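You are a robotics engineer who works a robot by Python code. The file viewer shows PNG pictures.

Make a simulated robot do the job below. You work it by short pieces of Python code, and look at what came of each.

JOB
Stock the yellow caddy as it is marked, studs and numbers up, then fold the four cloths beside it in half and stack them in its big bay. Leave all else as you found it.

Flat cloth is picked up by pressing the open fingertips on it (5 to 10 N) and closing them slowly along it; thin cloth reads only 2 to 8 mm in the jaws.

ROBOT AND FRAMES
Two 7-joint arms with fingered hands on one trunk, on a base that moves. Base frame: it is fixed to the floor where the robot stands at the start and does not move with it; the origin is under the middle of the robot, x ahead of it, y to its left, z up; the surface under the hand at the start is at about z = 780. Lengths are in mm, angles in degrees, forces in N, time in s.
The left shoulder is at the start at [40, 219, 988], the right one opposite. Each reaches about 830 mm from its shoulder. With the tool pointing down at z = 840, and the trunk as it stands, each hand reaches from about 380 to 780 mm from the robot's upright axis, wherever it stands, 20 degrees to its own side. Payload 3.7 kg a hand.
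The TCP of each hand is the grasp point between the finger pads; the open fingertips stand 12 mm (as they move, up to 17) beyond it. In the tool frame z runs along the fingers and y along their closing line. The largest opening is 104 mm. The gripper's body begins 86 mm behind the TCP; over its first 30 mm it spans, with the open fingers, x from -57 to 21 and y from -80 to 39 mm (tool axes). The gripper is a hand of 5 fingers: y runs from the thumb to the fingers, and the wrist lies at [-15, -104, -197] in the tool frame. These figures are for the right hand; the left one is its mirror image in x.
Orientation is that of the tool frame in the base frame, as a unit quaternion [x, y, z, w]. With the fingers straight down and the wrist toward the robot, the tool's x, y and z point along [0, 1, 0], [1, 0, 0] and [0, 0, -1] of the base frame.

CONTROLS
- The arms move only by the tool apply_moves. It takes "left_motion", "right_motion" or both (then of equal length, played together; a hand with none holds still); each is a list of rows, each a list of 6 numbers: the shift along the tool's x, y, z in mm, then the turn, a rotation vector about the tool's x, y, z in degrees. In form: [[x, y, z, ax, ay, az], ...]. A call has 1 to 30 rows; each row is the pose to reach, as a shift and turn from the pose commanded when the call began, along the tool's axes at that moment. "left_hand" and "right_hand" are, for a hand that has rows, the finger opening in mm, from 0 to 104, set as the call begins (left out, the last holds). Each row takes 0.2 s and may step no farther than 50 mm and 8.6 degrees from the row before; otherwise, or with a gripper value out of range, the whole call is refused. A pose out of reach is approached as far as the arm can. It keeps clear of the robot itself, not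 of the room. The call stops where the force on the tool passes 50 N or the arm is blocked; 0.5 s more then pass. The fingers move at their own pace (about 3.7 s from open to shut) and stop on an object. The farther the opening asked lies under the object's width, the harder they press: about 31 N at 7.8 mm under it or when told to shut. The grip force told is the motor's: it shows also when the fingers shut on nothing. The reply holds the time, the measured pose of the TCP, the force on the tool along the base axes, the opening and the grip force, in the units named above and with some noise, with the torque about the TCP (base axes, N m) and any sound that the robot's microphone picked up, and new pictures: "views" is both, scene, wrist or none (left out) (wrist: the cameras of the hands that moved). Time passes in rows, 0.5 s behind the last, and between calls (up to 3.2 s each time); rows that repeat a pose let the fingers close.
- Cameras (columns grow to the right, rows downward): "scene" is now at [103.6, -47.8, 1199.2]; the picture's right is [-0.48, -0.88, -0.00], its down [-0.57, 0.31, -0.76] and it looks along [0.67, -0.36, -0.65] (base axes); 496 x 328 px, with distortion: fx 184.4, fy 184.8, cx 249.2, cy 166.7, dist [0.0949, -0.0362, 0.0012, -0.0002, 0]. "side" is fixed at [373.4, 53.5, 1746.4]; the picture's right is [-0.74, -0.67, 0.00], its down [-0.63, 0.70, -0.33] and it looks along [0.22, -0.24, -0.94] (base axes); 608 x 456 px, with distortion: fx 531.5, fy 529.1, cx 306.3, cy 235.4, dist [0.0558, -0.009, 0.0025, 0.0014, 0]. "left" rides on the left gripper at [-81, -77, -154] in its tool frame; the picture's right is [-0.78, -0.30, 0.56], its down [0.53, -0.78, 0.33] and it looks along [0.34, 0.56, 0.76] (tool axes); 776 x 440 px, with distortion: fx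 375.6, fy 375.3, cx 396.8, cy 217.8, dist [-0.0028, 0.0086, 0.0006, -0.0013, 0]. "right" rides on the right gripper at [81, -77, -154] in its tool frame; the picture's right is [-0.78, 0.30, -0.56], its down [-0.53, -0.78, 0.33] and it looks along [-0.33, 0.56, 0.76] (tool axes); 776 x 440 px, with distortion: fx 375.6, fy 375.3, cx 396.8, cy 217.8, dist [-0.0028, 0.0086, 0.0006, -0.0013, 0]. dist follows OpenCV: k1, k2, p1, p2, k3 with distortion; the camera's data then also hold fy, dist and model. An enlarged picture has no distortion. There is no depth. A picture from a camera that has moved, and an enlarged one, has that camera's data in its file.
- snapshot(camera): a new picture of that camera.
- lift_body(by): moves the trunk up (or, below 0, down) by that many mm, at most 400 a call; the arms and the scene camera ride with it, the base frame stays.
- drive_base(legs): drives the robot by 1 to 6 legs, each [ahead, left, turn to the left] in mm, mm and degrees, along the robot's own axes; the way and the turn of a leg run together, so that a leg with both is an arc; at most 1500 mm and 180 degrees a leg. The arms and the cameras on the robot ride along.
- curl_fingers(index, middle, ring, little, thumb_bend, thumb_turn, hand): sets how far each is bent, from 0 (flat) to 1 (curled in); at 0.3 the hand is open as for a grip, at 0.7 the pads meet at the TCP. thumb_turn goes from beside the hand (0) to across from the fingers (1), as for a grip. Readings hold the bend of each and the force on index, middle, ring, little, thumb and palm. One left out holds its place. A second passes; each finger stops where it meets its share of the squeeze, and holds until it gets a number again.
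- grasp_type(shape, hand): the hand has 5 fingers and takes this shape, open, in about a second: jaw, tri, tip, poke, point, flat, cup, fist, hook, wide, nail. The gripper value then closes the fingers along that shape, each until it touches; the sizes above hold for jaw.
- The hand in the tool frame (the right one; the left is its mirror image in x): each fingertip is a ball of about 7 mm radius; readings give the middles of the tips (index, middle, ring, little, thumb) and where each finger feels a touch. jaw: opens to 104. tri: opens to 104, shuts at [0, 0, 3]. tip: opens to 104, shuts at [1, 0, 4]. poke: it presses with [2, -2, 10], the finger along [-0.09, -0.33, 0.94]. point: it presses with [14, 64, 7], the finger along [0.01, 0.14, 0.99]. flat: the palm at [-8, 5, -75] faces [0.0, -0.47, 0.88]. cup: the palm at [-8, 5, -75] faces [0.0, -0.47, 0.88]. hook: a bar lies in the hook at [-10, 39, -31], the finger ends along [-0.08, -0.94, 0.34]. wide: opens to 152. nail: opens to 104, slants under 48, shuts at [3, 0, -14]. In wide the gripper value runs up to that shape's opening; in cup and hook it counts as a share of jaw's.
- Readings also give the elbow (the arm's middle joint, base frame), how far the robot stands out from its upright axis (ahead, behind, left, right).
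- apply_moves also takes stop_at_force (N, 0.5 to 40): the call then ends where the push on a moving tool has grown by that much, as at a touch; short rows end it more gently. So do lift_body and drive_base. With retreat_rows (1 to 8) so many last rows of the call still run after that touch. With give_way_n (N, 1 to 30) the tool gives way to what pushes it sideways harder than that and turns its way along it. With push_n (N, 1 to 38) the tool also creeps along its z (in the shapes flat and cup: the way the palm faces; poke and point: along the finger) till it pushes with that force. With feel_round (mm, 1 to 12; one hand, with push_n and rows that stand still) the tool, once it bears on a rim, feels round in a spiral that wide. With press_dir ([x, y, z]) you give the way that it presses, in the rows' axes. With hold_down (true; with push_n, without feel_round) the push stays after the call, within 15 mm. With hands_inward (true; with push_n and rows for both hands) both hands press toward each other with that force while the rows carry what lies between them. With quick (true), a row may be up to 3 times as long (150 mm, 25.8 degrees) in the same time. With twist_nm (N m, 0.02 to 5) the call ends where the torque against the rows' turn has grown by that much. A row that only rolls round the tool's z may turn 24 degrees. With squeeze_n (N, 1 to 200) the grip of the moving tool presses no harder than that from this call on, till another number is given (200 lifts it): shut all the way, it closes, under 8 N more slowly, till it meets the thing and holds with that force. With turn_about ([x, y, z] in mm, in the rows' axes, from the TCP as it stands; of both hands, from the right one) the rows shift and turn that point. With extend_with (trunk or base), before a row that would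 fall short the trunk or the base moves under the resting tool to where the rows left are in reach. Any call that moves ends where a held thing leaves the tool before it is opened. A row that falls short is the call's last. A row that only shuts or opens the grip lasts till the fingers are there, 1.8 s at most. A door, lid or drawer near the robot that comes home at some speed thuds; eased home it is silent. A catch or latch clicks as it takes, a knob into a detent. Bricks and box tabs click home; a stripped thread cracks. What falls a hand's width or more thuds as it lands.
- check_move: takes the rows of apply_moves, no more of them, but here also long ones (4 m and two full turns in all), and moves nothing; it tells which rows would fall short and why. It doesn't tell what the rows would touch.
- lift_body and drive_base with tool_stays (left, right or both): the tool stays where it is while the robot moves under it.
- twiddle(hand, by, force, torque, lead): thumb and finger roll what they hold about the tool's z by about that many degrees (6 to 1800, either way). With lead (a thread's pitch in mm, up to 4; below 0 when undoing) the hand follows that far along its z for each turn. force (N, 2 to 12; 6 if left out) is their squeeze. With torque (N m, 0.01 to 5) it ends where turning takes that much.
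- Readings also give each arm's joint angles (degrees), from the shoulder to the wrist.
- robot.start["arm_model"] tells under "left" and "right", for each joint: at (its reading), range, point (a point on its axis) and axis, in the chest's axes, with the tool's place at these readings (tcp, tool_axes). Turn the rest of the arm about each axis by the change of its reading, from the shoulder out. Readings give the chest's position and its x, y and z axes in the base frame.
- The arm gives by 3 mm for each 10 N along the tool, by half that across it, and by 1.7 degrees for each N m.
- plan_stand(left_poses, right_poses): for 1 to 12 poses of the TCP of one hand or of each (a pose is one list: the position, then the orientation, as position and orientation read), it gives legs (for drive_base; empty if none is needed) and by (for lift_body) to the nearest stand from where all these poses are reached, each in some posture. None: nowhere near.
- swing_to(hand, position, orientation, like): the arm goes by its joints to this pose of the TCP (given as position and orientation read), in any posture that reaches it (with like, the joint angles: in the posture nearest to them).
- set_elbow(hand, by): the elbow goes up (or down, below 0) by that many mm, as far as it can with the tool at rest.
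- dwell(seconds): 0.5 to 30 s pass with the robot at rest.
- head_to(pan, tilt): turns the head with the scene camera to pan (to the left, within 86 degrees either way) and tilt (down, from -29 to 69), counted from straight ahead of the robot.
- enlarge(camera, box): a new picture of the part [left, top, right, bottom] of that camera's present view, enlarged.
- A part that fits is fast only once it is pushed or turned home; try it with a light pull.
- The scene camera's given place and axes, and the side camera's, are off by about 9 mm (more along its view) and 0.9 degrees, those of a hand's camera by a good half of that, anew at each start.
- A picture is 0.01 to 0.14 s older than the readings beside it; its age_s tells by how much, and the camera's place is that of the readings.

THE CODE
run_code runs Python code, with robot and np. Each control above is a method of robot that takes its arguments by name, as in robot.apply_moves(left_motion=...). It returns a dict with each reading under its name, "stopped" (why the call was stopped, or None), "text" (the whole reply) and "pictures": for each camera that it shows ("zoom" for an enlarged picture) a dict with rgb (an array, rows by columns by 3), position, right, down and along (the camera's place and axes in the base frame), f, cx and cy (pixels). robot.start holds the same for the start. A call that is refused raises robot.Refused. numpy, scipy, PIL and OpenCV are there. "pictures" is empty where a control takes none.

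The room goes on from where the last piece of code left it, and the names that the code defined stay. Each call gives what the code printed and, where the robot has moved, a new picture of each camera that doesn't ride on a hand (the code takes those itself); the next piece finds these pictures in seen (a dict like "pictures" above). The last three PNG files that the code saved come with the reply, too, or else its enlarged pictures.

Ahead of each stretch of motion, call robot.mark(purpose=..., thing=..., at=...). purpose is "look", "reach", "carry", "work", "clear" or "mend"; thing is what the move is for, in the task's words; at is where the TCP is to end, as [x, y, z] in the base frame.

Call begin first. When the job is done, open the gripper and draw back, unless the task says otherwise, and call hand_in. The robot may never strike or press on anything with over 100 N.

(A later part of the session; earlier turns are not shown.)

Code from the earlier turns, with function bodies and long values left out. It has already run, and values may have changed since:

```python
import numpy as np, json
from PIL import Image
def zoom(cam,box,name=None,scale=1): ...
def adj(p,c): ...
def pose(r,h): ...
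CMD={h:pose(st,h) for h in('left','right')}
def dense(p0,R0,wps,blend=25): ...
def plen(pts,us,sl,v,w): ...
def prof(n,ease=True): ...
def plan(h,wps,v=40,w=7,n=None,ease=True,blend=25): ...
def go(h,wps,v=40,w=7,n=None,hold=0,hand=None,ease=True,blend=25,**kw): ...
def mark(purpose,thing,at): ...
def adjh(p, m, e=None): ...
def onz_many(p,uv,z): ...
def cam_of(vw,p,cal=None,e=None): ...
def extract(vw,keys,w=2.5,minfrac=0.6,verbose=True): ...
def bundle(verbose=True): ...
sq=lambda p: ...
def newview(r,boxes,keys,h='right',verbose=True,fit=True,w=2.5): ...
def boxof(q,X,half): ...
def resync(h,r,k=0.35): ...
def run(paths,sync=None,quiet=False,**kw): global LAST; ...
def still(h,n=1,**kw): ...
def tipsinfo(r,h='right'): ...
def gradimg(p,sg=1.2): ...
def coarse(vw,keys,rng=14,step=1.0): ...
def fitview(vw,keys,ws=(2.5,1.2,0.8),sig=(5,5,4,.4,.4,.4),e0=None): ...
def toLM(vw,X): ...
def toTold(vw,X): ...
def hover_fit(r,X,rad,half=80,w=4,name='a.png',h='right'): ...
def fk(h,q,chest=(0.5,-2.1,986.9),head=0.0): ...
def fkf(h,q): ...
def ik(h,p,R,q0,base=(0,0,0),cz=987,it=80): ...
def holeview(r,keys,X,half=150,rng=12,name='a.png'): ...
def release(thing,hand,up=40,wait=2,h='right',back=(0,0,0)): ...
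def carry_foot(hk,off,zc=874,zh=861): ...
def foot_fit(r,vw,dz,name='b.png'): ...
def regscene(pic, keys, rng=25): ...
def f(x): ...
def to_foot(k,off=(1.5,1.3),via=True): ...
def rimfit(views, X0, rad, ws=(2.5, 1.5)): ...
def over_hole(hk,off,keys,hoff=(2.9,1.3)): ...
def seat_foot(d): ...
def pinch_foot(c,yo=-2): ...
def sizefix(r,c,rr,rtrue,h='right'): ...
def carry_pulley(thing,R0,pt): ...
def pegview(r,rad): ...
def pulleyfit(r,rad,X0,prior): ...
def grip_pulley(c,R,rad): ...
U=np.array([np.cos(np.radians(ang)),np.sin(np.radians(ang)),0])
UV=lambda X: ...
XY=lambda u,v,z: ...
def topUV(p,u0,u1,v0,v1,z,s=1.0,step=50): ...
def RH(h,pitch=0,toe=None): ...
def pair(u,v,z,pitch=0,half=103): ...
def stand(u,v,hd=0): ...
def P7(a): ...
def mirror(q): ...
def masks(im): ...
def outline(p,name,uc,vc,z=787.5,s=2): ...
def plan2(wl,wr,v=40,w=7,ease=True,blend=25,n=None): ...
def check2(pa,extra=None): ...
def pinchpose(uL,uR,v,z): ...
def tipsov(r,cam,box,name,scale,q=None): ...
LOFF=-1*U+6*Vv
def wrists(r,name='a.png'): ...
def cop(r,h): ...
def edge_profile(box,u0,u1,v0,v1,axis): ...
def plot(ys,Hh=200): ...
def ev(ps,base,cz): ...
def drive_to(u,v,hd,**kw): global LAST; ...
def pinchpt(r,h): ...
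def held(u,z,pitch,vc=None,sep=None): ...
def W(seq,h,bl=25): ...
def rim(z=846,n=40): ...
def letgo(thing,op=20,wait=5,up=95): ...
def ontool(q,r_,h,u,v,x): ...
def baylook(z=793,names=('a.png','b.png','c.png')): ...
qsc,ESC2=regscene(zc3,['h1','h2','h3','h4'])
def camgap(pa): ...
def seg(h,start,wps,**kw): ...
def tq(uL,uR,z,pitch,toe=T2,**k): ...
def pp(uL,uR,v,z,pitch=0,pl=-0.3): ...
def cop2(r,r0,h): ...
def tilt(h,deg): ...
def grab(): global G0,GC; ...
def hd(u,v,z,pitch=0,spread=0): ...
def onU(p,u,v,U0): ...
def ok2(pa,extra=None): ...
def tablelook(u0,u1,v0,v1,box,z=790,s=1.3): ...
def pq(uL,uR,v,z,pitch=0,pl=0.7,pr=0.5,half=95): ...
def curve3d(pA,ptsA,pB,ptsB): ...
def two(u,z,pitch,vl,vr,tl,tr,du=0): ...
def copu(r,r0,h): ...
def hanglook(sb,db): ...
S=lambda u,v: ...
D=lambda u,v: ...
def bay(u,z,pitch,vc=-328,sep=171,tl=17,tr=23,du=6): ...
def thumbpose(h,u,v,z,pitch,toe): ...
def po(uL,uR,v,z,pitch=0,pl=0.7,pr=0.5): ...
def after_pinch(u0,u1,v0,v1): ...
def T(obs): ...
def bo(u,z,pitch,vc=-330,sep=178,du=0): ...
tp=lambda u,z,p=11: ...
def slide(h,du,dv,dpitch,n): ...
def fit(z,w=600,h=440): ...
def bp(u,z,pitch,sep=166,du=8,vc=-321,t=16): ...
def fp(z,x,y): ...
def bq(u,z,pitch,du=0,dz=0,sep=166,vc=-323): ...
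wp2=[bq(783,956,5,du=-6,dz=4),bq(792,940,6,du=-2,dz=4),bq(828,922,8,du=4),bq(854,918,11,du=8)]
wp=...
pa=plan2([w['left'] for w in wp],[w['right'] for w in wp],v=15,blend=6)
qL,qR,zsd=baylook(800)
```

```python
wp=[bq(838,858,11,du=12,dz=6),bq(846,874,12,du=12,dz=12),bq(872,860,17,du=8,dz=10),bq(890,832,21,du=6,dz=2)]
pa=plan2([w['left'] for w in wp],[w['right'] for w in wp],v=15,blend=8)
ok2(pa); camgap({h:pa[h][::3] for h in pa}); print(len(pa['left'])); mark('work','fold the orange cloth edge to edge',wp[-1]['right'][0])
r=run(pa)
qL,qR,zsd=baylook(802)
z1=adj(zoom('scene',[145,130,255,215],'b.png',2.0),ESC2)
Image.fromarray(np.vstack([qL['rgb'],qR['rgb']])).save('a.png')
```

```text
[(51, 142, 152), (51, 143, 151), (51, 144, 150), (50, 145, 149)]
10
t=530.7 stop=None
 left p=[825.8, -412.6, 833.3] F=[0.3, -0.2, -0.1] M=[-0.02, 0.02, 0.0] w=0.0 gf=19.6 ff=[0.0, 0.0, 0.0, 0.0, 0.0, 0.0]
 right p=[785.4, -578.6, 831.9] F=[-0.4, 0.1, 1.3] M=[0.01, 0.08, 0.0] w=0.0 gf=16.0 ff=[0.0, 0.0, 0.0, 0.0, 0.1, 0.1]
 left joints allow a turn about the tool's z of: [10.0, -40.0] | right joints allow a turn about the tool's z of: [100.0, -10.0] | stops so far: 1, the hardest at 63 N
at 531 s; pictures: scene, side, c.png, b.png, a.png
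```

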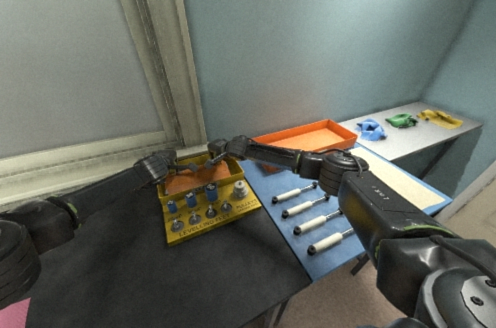

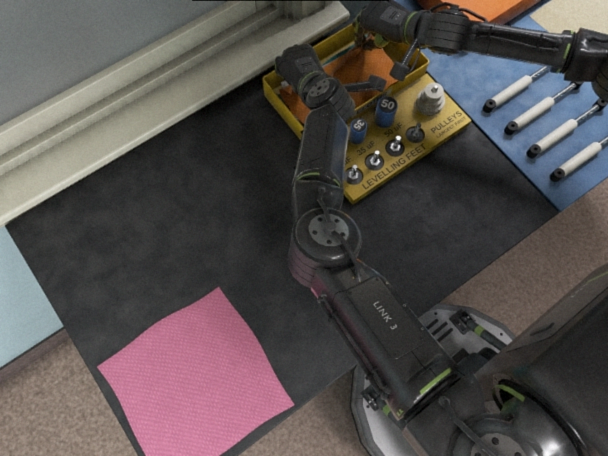

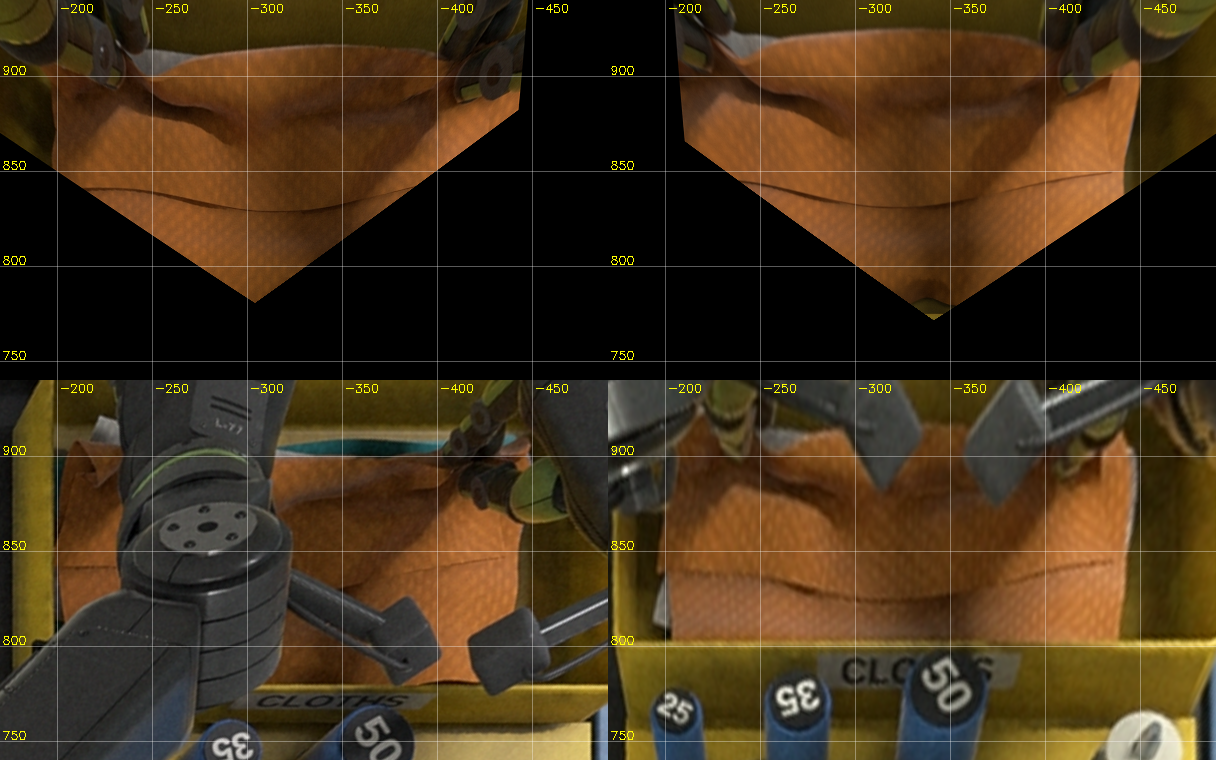

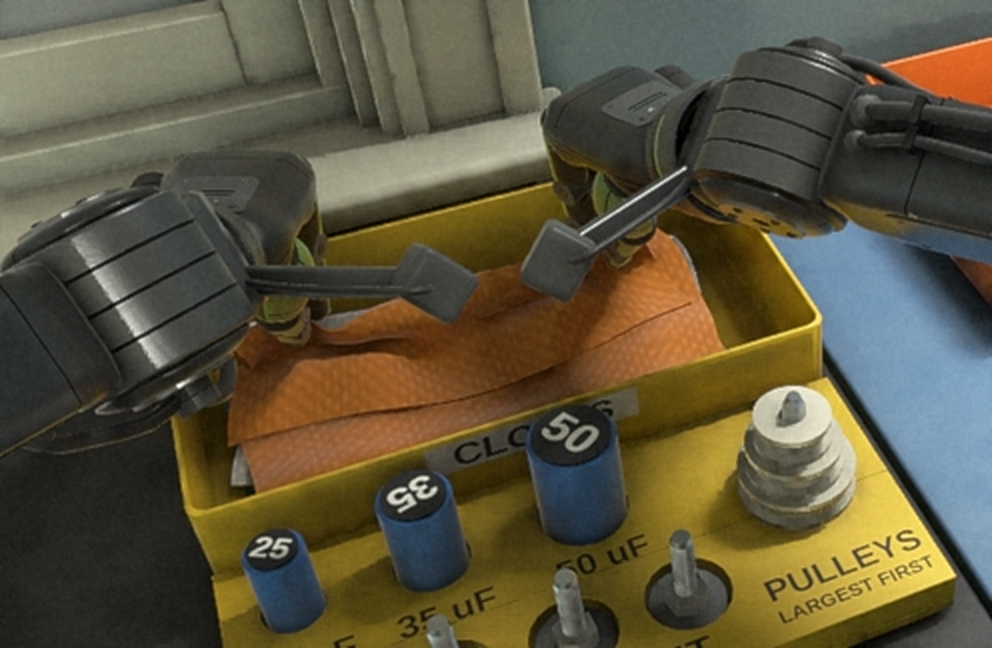

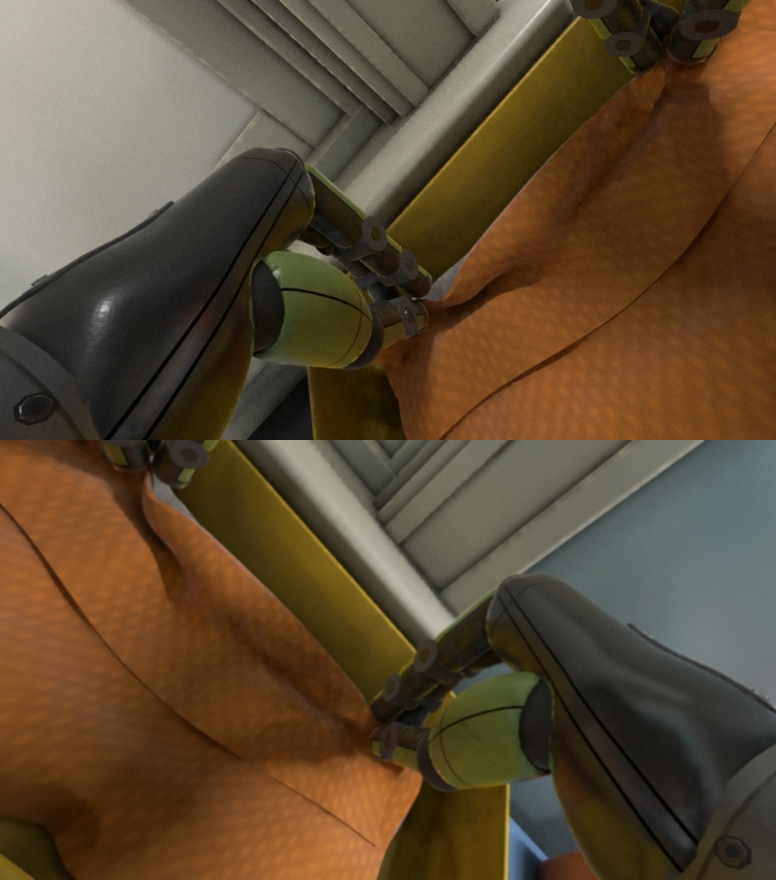

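```python
wp=[bq(884,821,20,du=6,dz=-2),bq(862,818,15,du=8,dz=-2),bq(845,817,11,du=10,dz=-2)]
pa=plan2([w['left'] for w in wp],[w['right'] for w in wp],v=10,blend=6)
ok2(pa); camgap({h:pa[h][::3] for h in pa}); print(len(pa['left'])); mark('work','fold the orange cloth edge to edge',wp[-1]['right'][0])
r=run(pa)
qL,qR,zsd=baylook(800)
z1=adj(zoom('scene',[145,130,255,215],'b.png',2.0),ESC2)
Image.fromarray(np.vstack([qL['rgb'],qR['rgb']])).save('a.png')
```

```text
[(51, 145, 149), (51, 144, 150), (51, 143, 150)]
7
t=532.7 stop=None
 left p=[782.1, -403.6, 816.1] F=[0.5, -0.4, 0.2] M=[0.02, 0.05, 0.02] w=0.0 gf=20.1 ff=[0.0, 0.0, 0.0, 0.0, 0.0, 0.0]
 right p=[739.8, -568.9, 817.1] F=[-0.4, 0.2, 1.2] M=[-0.01, 0.02, -0.02] w=0.0 gf=16.1 ff=[0.0, 0.0, 0.0, 0.0, 0.1, 0.0]
 left joints allow a turn about the tool's z of: [10.0, -50.0] | right joints allow a turn about the tool's z of: [110.0, -20.0] | stops so far: 1, the hardest at 63 N
at 533 s; pictures: scene, side, c.png, b.png, a.png
```

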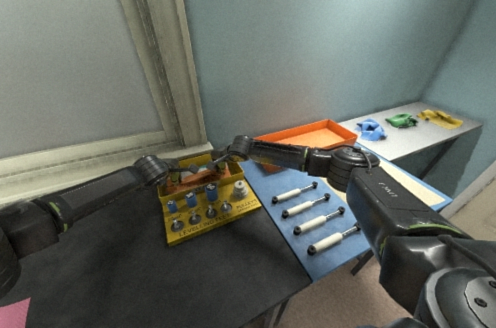

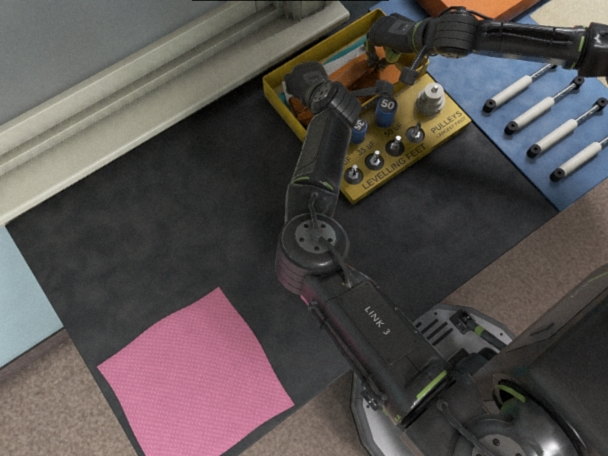

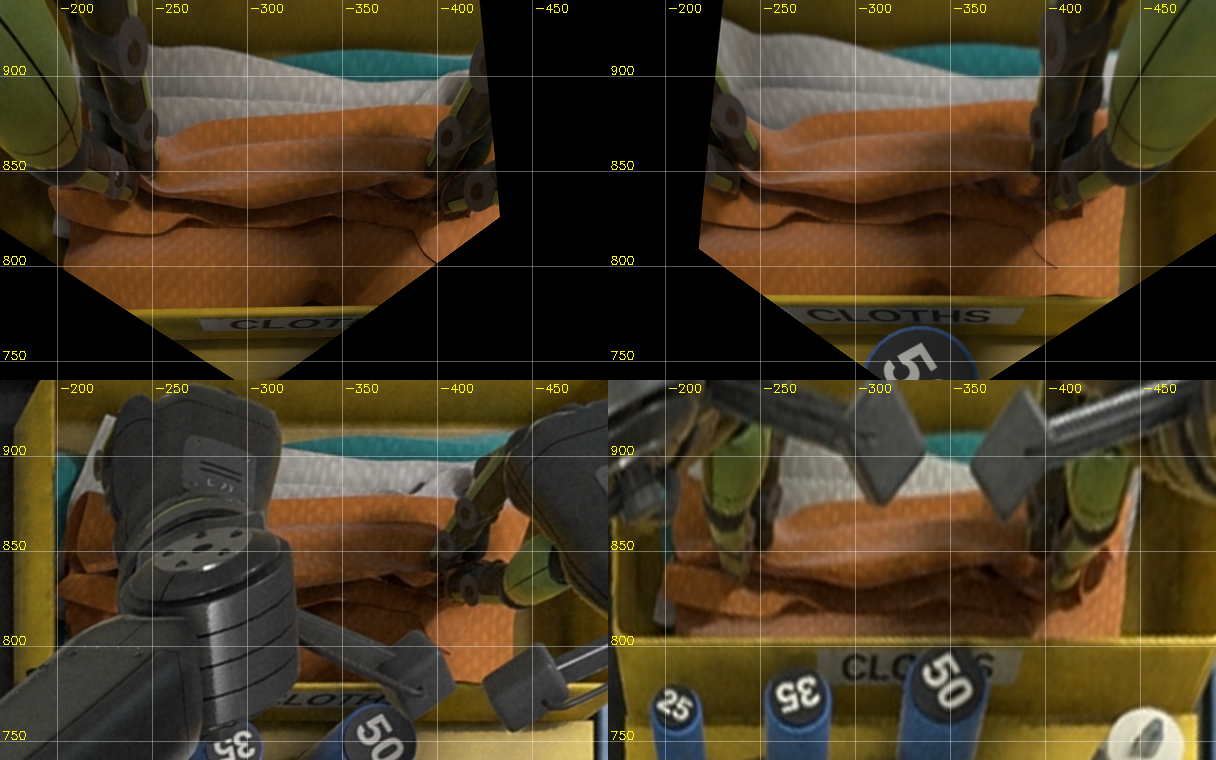

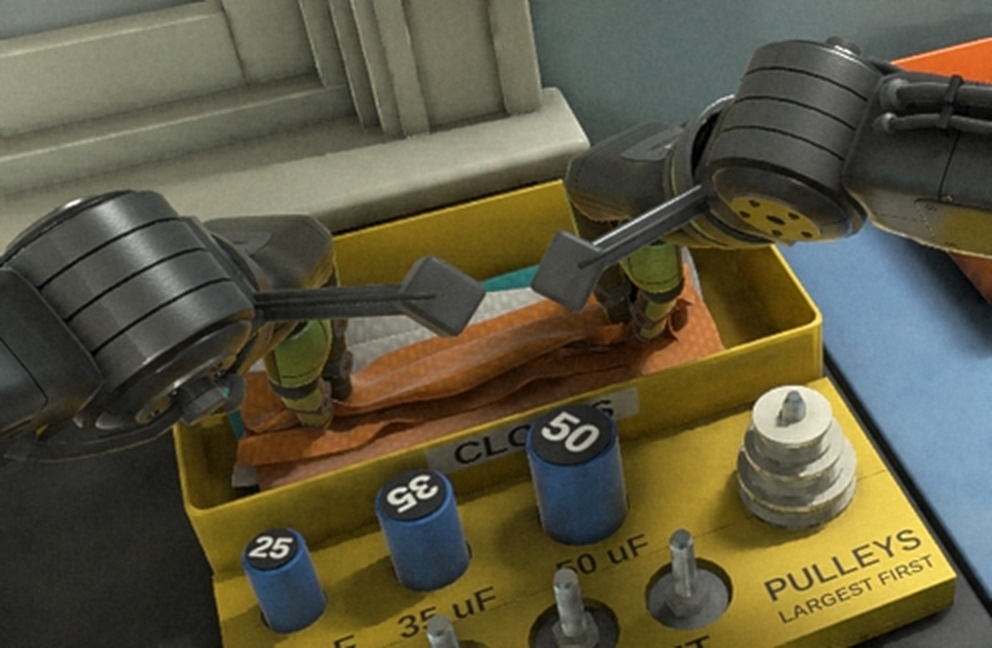

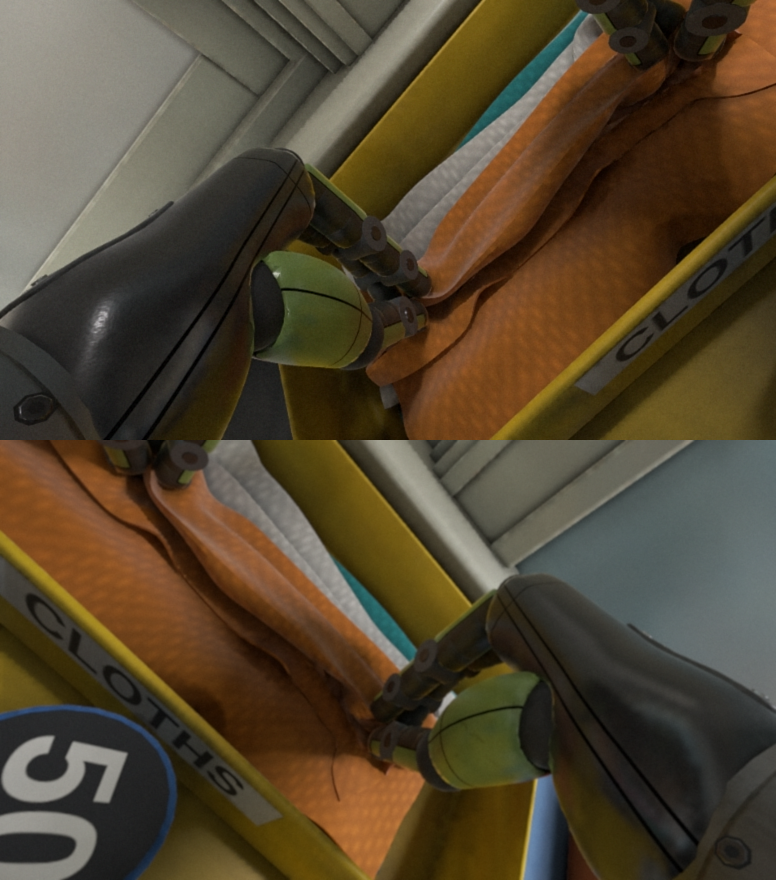

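```python
wp=[bq(862,824,15,du=12,dz=0),bq(882,825,20,du=12,dz=0)]
pa=plan2([w['left'] for w in wp],[w['right'] for w in wp],v=12,blend=6)
ok2(pa); camgap({h:pa[h][::3] for h in pa}); print(len(pa['left'])); mark('work','pull the flap of the orange cloth flat',wp[-1]['right'][0])
r=run(pa)
qL,qR,zsd=baylook(802)
z1=adj(zoom('scene',[145,130,255,215],'b.png',2.0),ESC2)
Image.fromarray(np.vstack([qL['rgb'],qR['rgb']])).save('a.png')
```

```text
[(51, 144, 150), (51, 143, 151)]
6
t=534.3 stop=None
 left p=[820.3, -411.4, 825.0] F=[0.5, 0.2, 0.2] M=[-0.03, 0.08, -0.05] w=0.0 gf=20.6 ff=[0.0, 0.1, 0.0, 0.0, 0.0, 0.0]
 right p=[775.1, -574.8, 825.9] F=[-0.6, 0.2, 0.9] M=[-0.01, 0.02, -0.01] w=0.0 gf=16.4 ff=[0.0, 0.0, 0.0, 0.0, 0.0, 0.1]
 left joints allow a turn about the tool's z of: [10.0, -40.0] | right joints allow a turn about the tool's z of: [100.0, -10.0] | stops so far: 1, the hardest at 63 N
at 534 s; pictures: scene, side, c.png, b.png, a.png
```

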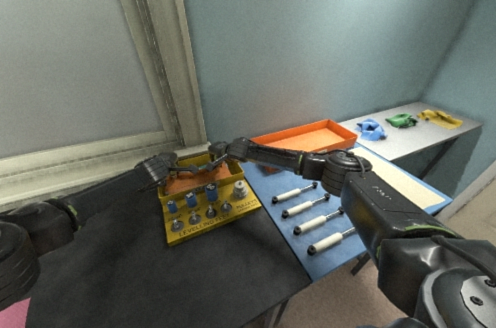

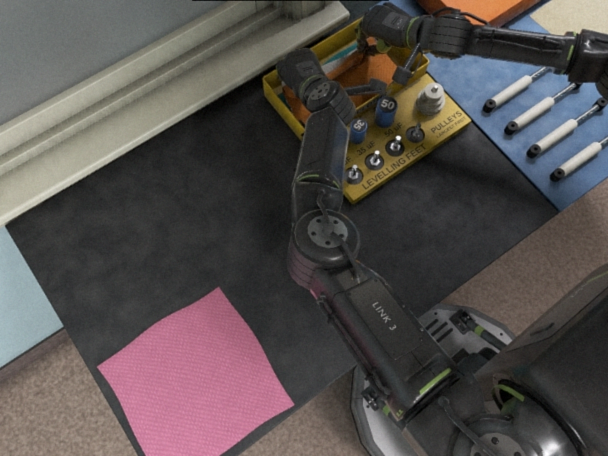

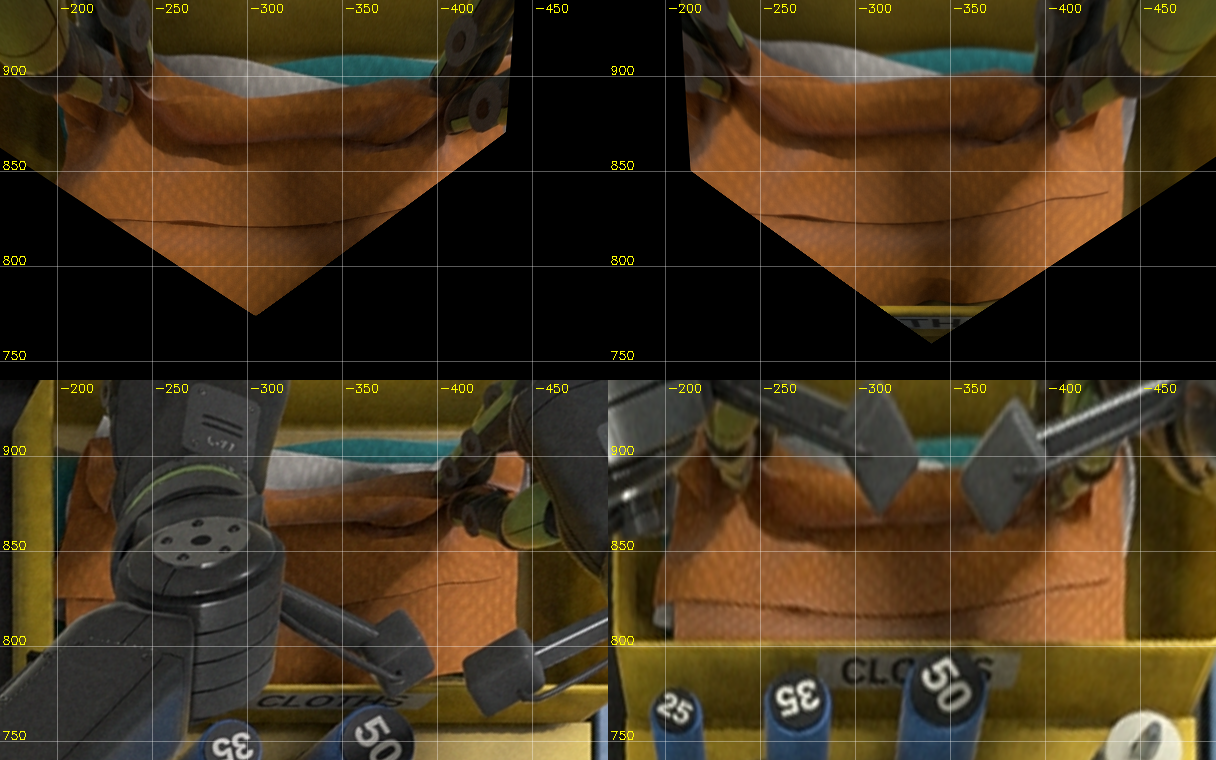

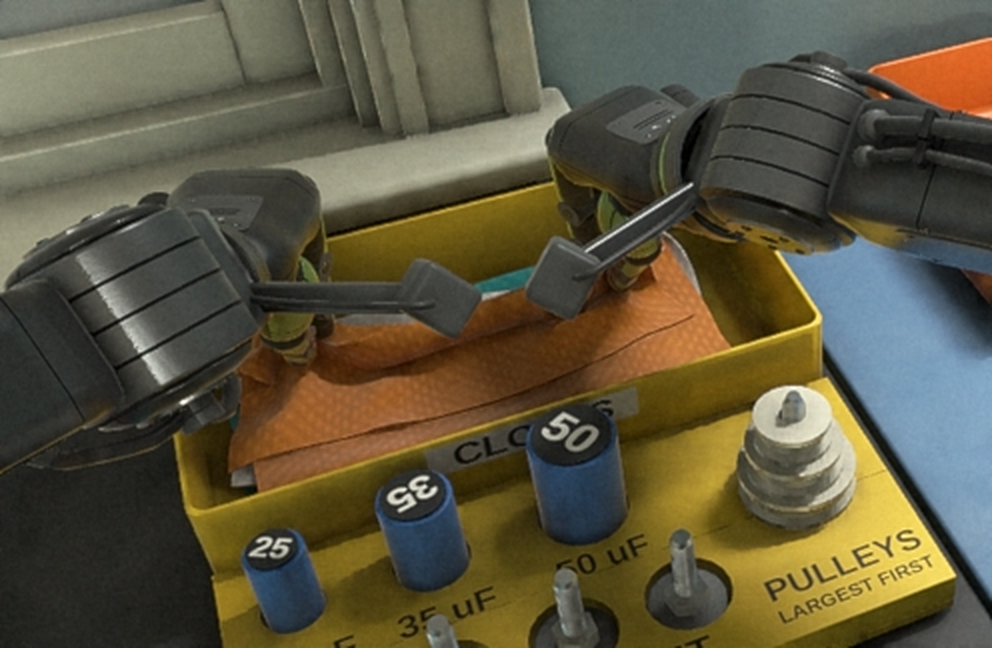

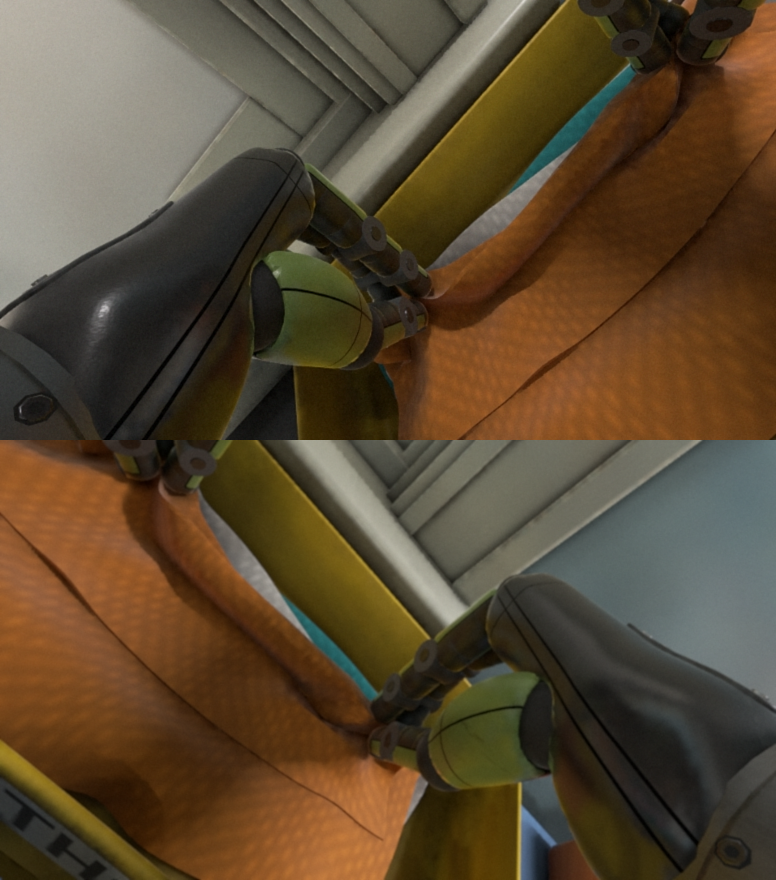

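```python
wp=[bq(878,848,19,du=10,sep=166),bq(866,866,16,du=4,sep=168),bq(852,866,12,du=-4,sep=168)]
hold={h:[ (CMD[h][0]-3*U*(i+1)/5,CMD[h][1]) for i in range(5)] for h in CMD}
pa={h:hold[h]+seg(h,hold[h][-1],[w[h] for w in wp],n=6,blend=10) for h in CMD}
ok2(pa); camgap({h:pa[h][::3] for h in pa})
mark('clear','orange cloth',wp[-1]['right'][0])
r0_=r=run(pa,left_hand=18,right_hand=18)
qL,qR,zsd=baylook(803)
z1=adj(zoom('scene',[145,130,255,215],'b.png',2.0),ESC2)
Image.fromarray(np.vstack([qL['rgb'],qR['rgb']])).save('a.png')
```

```text
[(50, 142, 151), (50, 142, 151), (51, 143, 150), (52, 150, 147)]
t=537.7 stop=None
 left p=[782.4, -402.8, 866.2] F=[0.3, 0.5, 0.0] M=[-0.07, 0.03, -0.05] w=19.5 gf=0.0 ff=[0.0, 0.0, 0.0, 0.0, 0.0, 0.0]
 right p=[753.6, -573.5, 866.0] F=[-0.3, -0.1, 0.6] M=[0.0, 0.02, -0.01] w=19.1 gf=0.1 ff=[0.1, 0.0, 0.1, 0.0, 0.1, 0.1]
 left joints allow a turn about the tool's z of: [20.0, -60.0] | right joints allow a turn about the tool's z of: [110.0, -70.0] | stops so far: 1, the hardest at 63 N
at 538 s; pictures: scene, side, c.png, b.png, a.png
```

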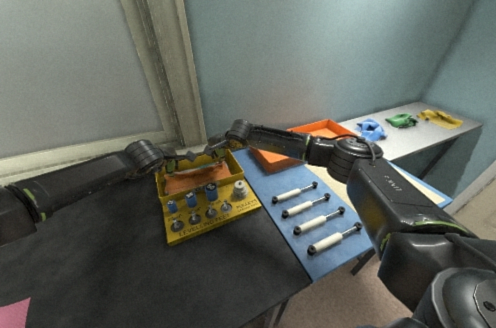

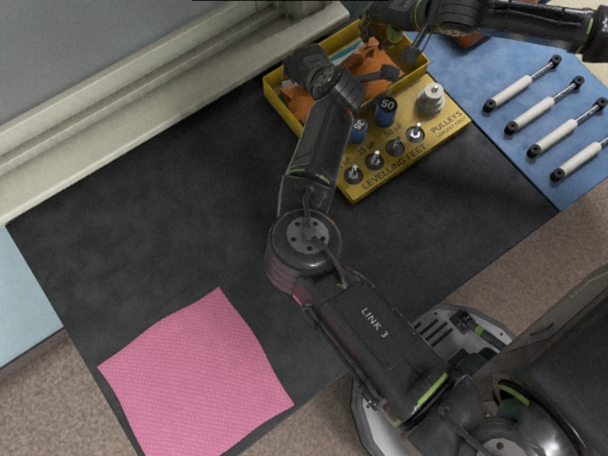

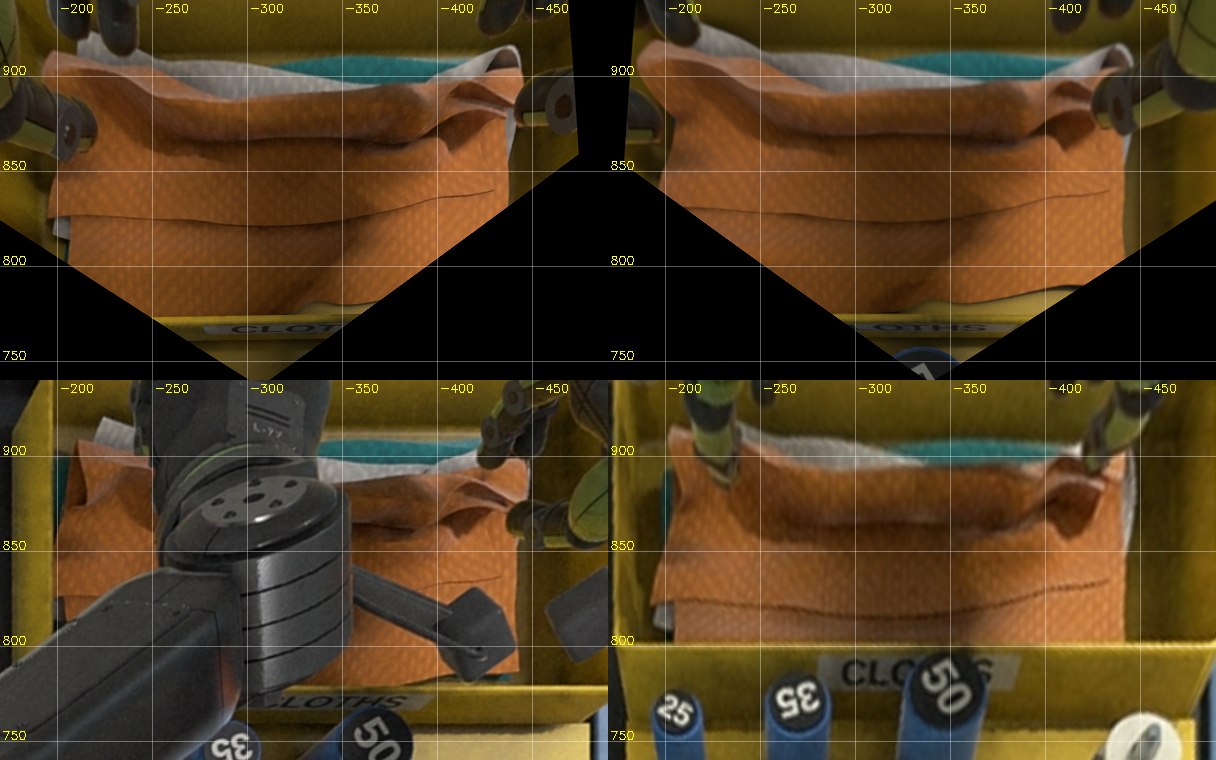

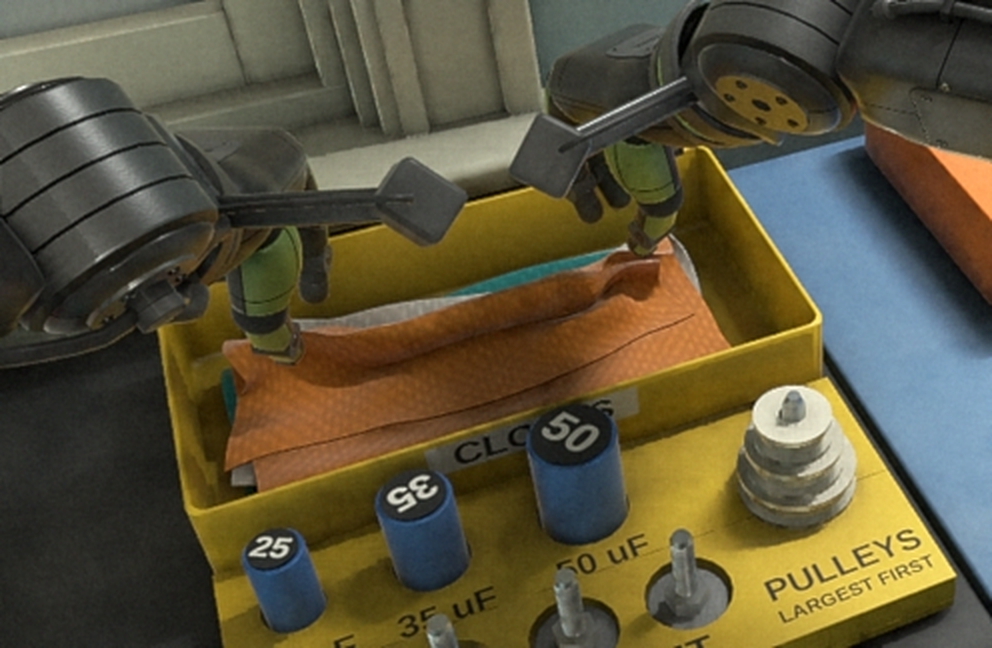

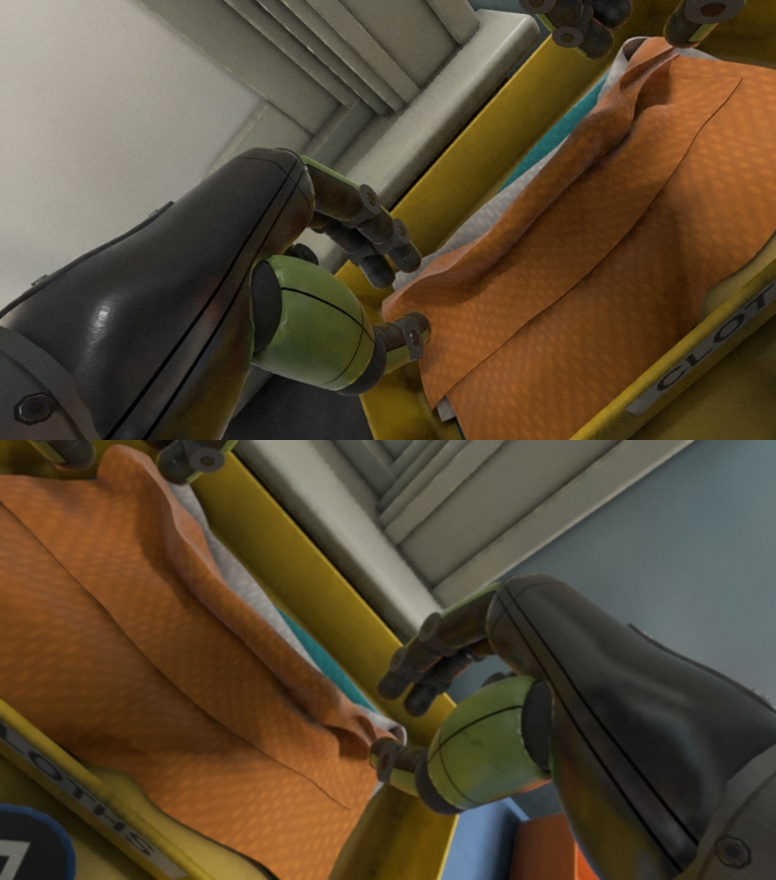

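```python
def tpose(h,u,v,z,pitch,toe,t):
    R=RH(h,pitch,toe); off=LOFF+[0,0,-1.5] if h=='left' else np.array([1.2,1.5,0])
    return (XY(u,v,z)+off-R.apply(t),R)
t0=np.array([0,-11.5,3.3])
tq=lambda z,p=13:{'left':tpose('left',837,-240,z,p,19,t0),'right':tpose('right',848,-404,z,p,19,t0)}
w=tq(826)
pa=plan2([w['left']],[w['right']],n=7)
ok2(pa,tq(800)); camgap(pa)
mark('reach','flap of the orange cloth',tq(802)['right'][0])
r0_=r=run(pa,left_hand=6,right_hand=6)
print(r['left_fingertips'],r['right_fingertips'])
w={'left':thumbpose('left',837,-240,801.5,13,19),'right':thumbpose('right',848,-404,803,13,19)}
pa={h:plan(h,[w[h]],n=5,ease=False) for h in w}
r=run(pa,stop_at_force=2.5)
for h in CMD: cop2(r,r0_,h)
qL,qR,zsd=baylook(800)
z1=adj(zoom('scene',[145,130,255,215],'b.png',2.0),ESC2)
Image.fromarray(np.vstack([qL['rgb'],qR['rgb']])).save('a.png')
```

```text
[(53, 152, 146), (53, 152, 145), (53, 152, 144), (52, 152, 143), (52, 152, 142), (52, 152, 141), (52, 153, 141)]
t=539.6 stop=None
 left p=[778.8, -406.3, 829.4] F=[0.1, 0.0, 0.0] M=[-0.01, 0.01, 0.0] w=5.6 gf=0.1 ff=[0.1, 0.1, 0.1, 0.0, 0.1, 0.0]
 right p=[757.5, -566.8, 831.4] F=[-0.3, 0.1, 0.9] M=[-0.02, 0.04, -0.02] w=5.0 gf=0.0 ff=[0.0, 0.0, 0.1, 0.0, 0.1, 0.0]
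 left joints allow a turn about the tool's z of: [10.0, -60.0] | right joints allow a turn about the tool's z of: [110.0, -10.0] | stops so far: 1, the hardest at 63 N
[[-9.6, 10.2, 3.4], [9.1, 10.2, 2.9], [24.6, -7.5, -55.4], [36.6, -7.8, -61.6], [0.2, -10.5, 3.5]] [[8.1, 10.1, 3.8], [-8.1, 8.7, 3.6], [-24.2, -7.0, -54.7], [-36.7, -8.5, -62.6], [0.2, -11.5, 3.0]]
t=541.2 stop=None
 left p=[777.4, -407.2, 806.1] F=[0.4, 0.2, 0.9] M=[0.02, 0.09, -0.03] w=5.6 gf=0.0 ff=[0.1, 0.1, 0.0, 0.0, 0.0, 0.1]
 right p=[758.7, -566.5, 808.8] F=[-0.9, 0.2, 1.7] M=[-0.01, -0.03, -0.02] w=5.3 gf=0.1 ff=[0.0, 0.0, 0.0, 0.1, 0.0, 0.0]
 left joints allow a turn about the tool's z of: [10.0, -60.0] | right joints allow a turn about the tool's z of: [100.0, -10.0] | stops so far: 1, the hardest at 63 N
left F [0.3 0.3 0.9] cop u,v [-97.  11.] tips [[851.7, -250.9, 804.2], [857.5, -233.2, 806.0], [835.7, -234.9, 800.5]]
right F [-0.6 -0.   0.8] cop u,v [91. 31.] tips [[866.7, -387.3, 806.6], [870.4, -403.1, 807.7], [849.0, -401.7, 803.4]]
at 541 s; pictures: scene, side, c.png, b.png, a.png
```

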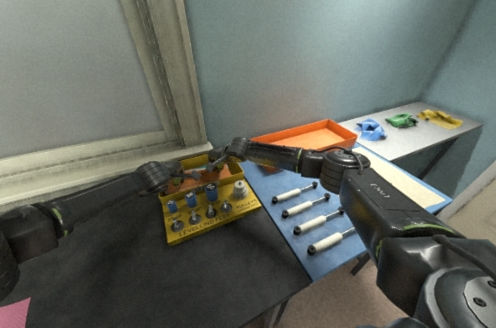

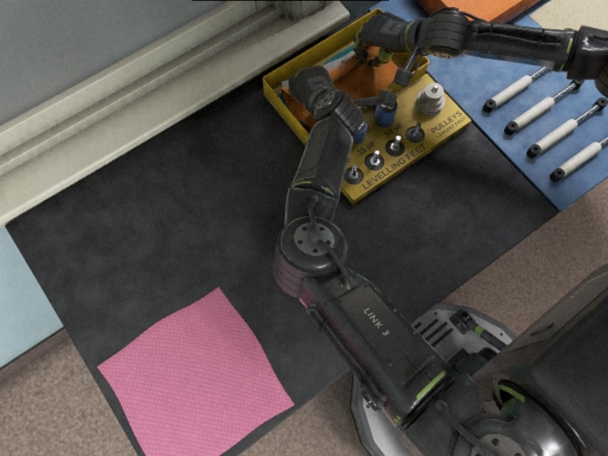

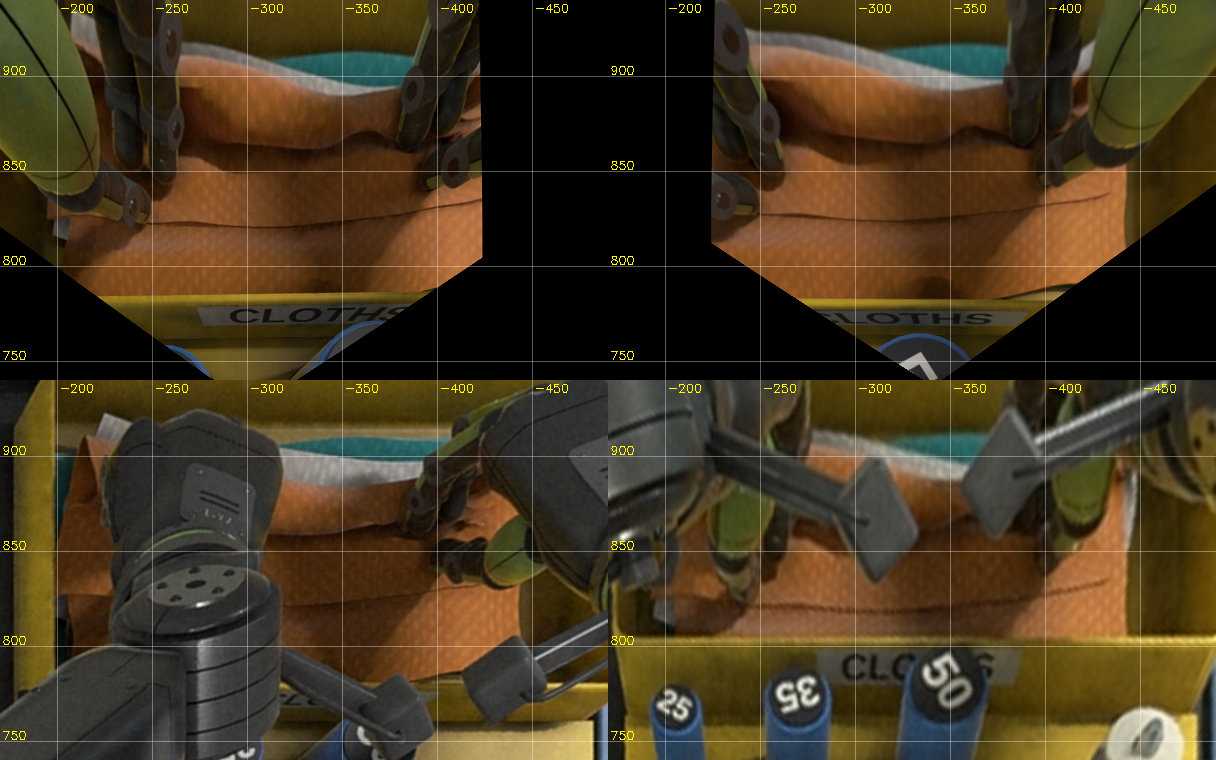

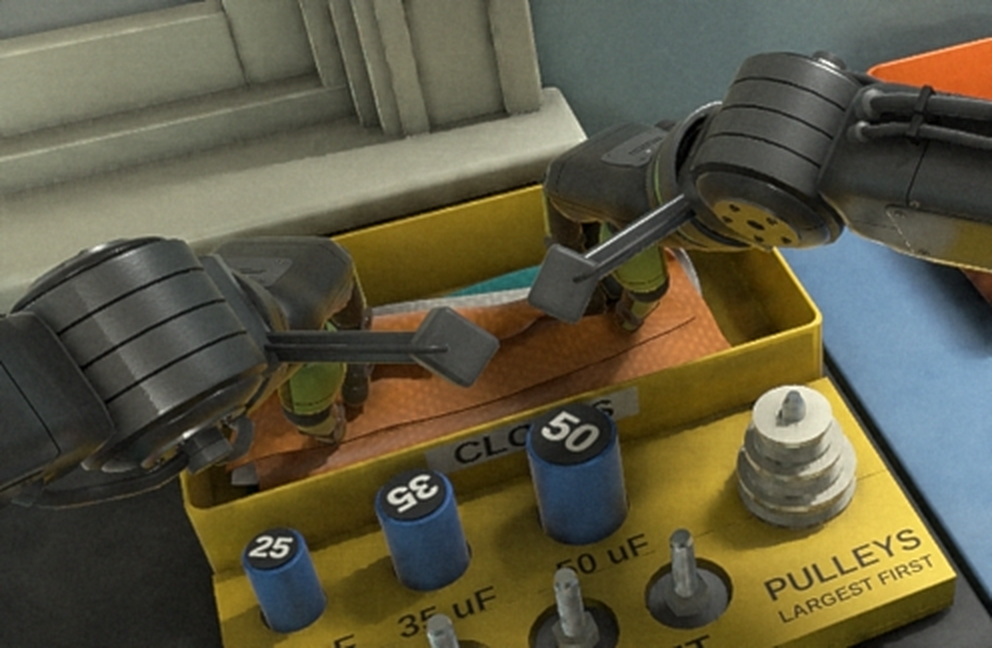

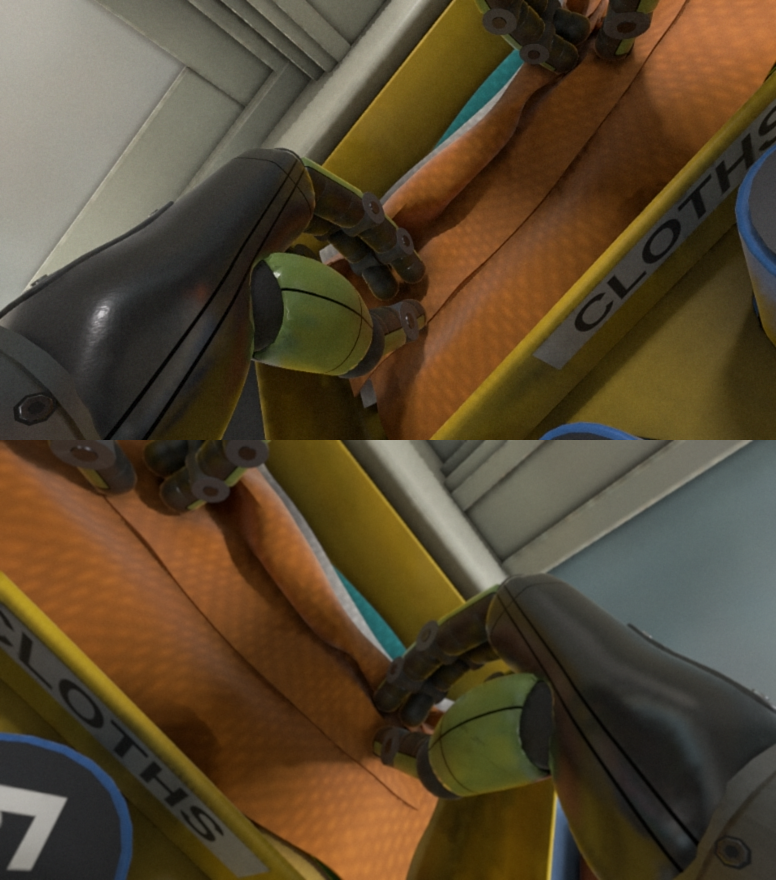

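```python
pa={'left':slide('left',-20,0,-2,7),'right':slide('right',-24,0,-1,7)}
pa={h:[(p-[0,0,0.4],R) for p,R in pa[h]] for h in pa}
ok2(pa); mark('work','draw the orange flap onto the lower edge',pa['right'][-1][0])
r=run(pa,push_n=1.5)
for h in CMD: cop2(r,r0_,h)
qL,qR,zsd=baylook(800)
z1=adj(zoom('scene',[145,130,255,215],'b.png',2.0),ESC2)
Image.fromarray(np.vstack([qL['rgb'],qR['rgb']])).save('a.png')
```

```text
t=543.3 stop=None
 left p=[758.5, -402.9, 802.2] F=[0.4, 0.1, 0.8] M=[-0.01, 0.06, -0.03] w=5.0 gf=4.5 ff=[0.1, 0.1, 0.0, 0.0, 0.0, 0.0]
 right p=[735.7, -562.3, 806.5] F=[0.7, -0.2, 2.0] M=[0.01, 0.05, 0.01] w=7.3 gf=0.0 ff=[0.1, 0.0, 0.0, 0.0, 0.0, 0.0]
 left joints allow a turn about the tool's z of: [20.0, -60.0] | right joints allow a turn about the tool's z of: [110.0, -10.0] | stops so far: 1, the hardest at 63 N
left F [0.3 0.2 0.8] cop u,v [-65. -15.] tips [[829.8, -248.0, 800.7], [834.2, -231.7, 801.7], [822.2, -237.4, 800.3]]
right F [ 1.  -0.1  1.1] cop u,v [-25.  26.] tips [[843.3, -387.9, 804.2], [847.1, -403.7, 805.3], [826.9, -401.6, 802.7]]
at 543 s; pictures: scene, side, c.png, b.png, a.png
```

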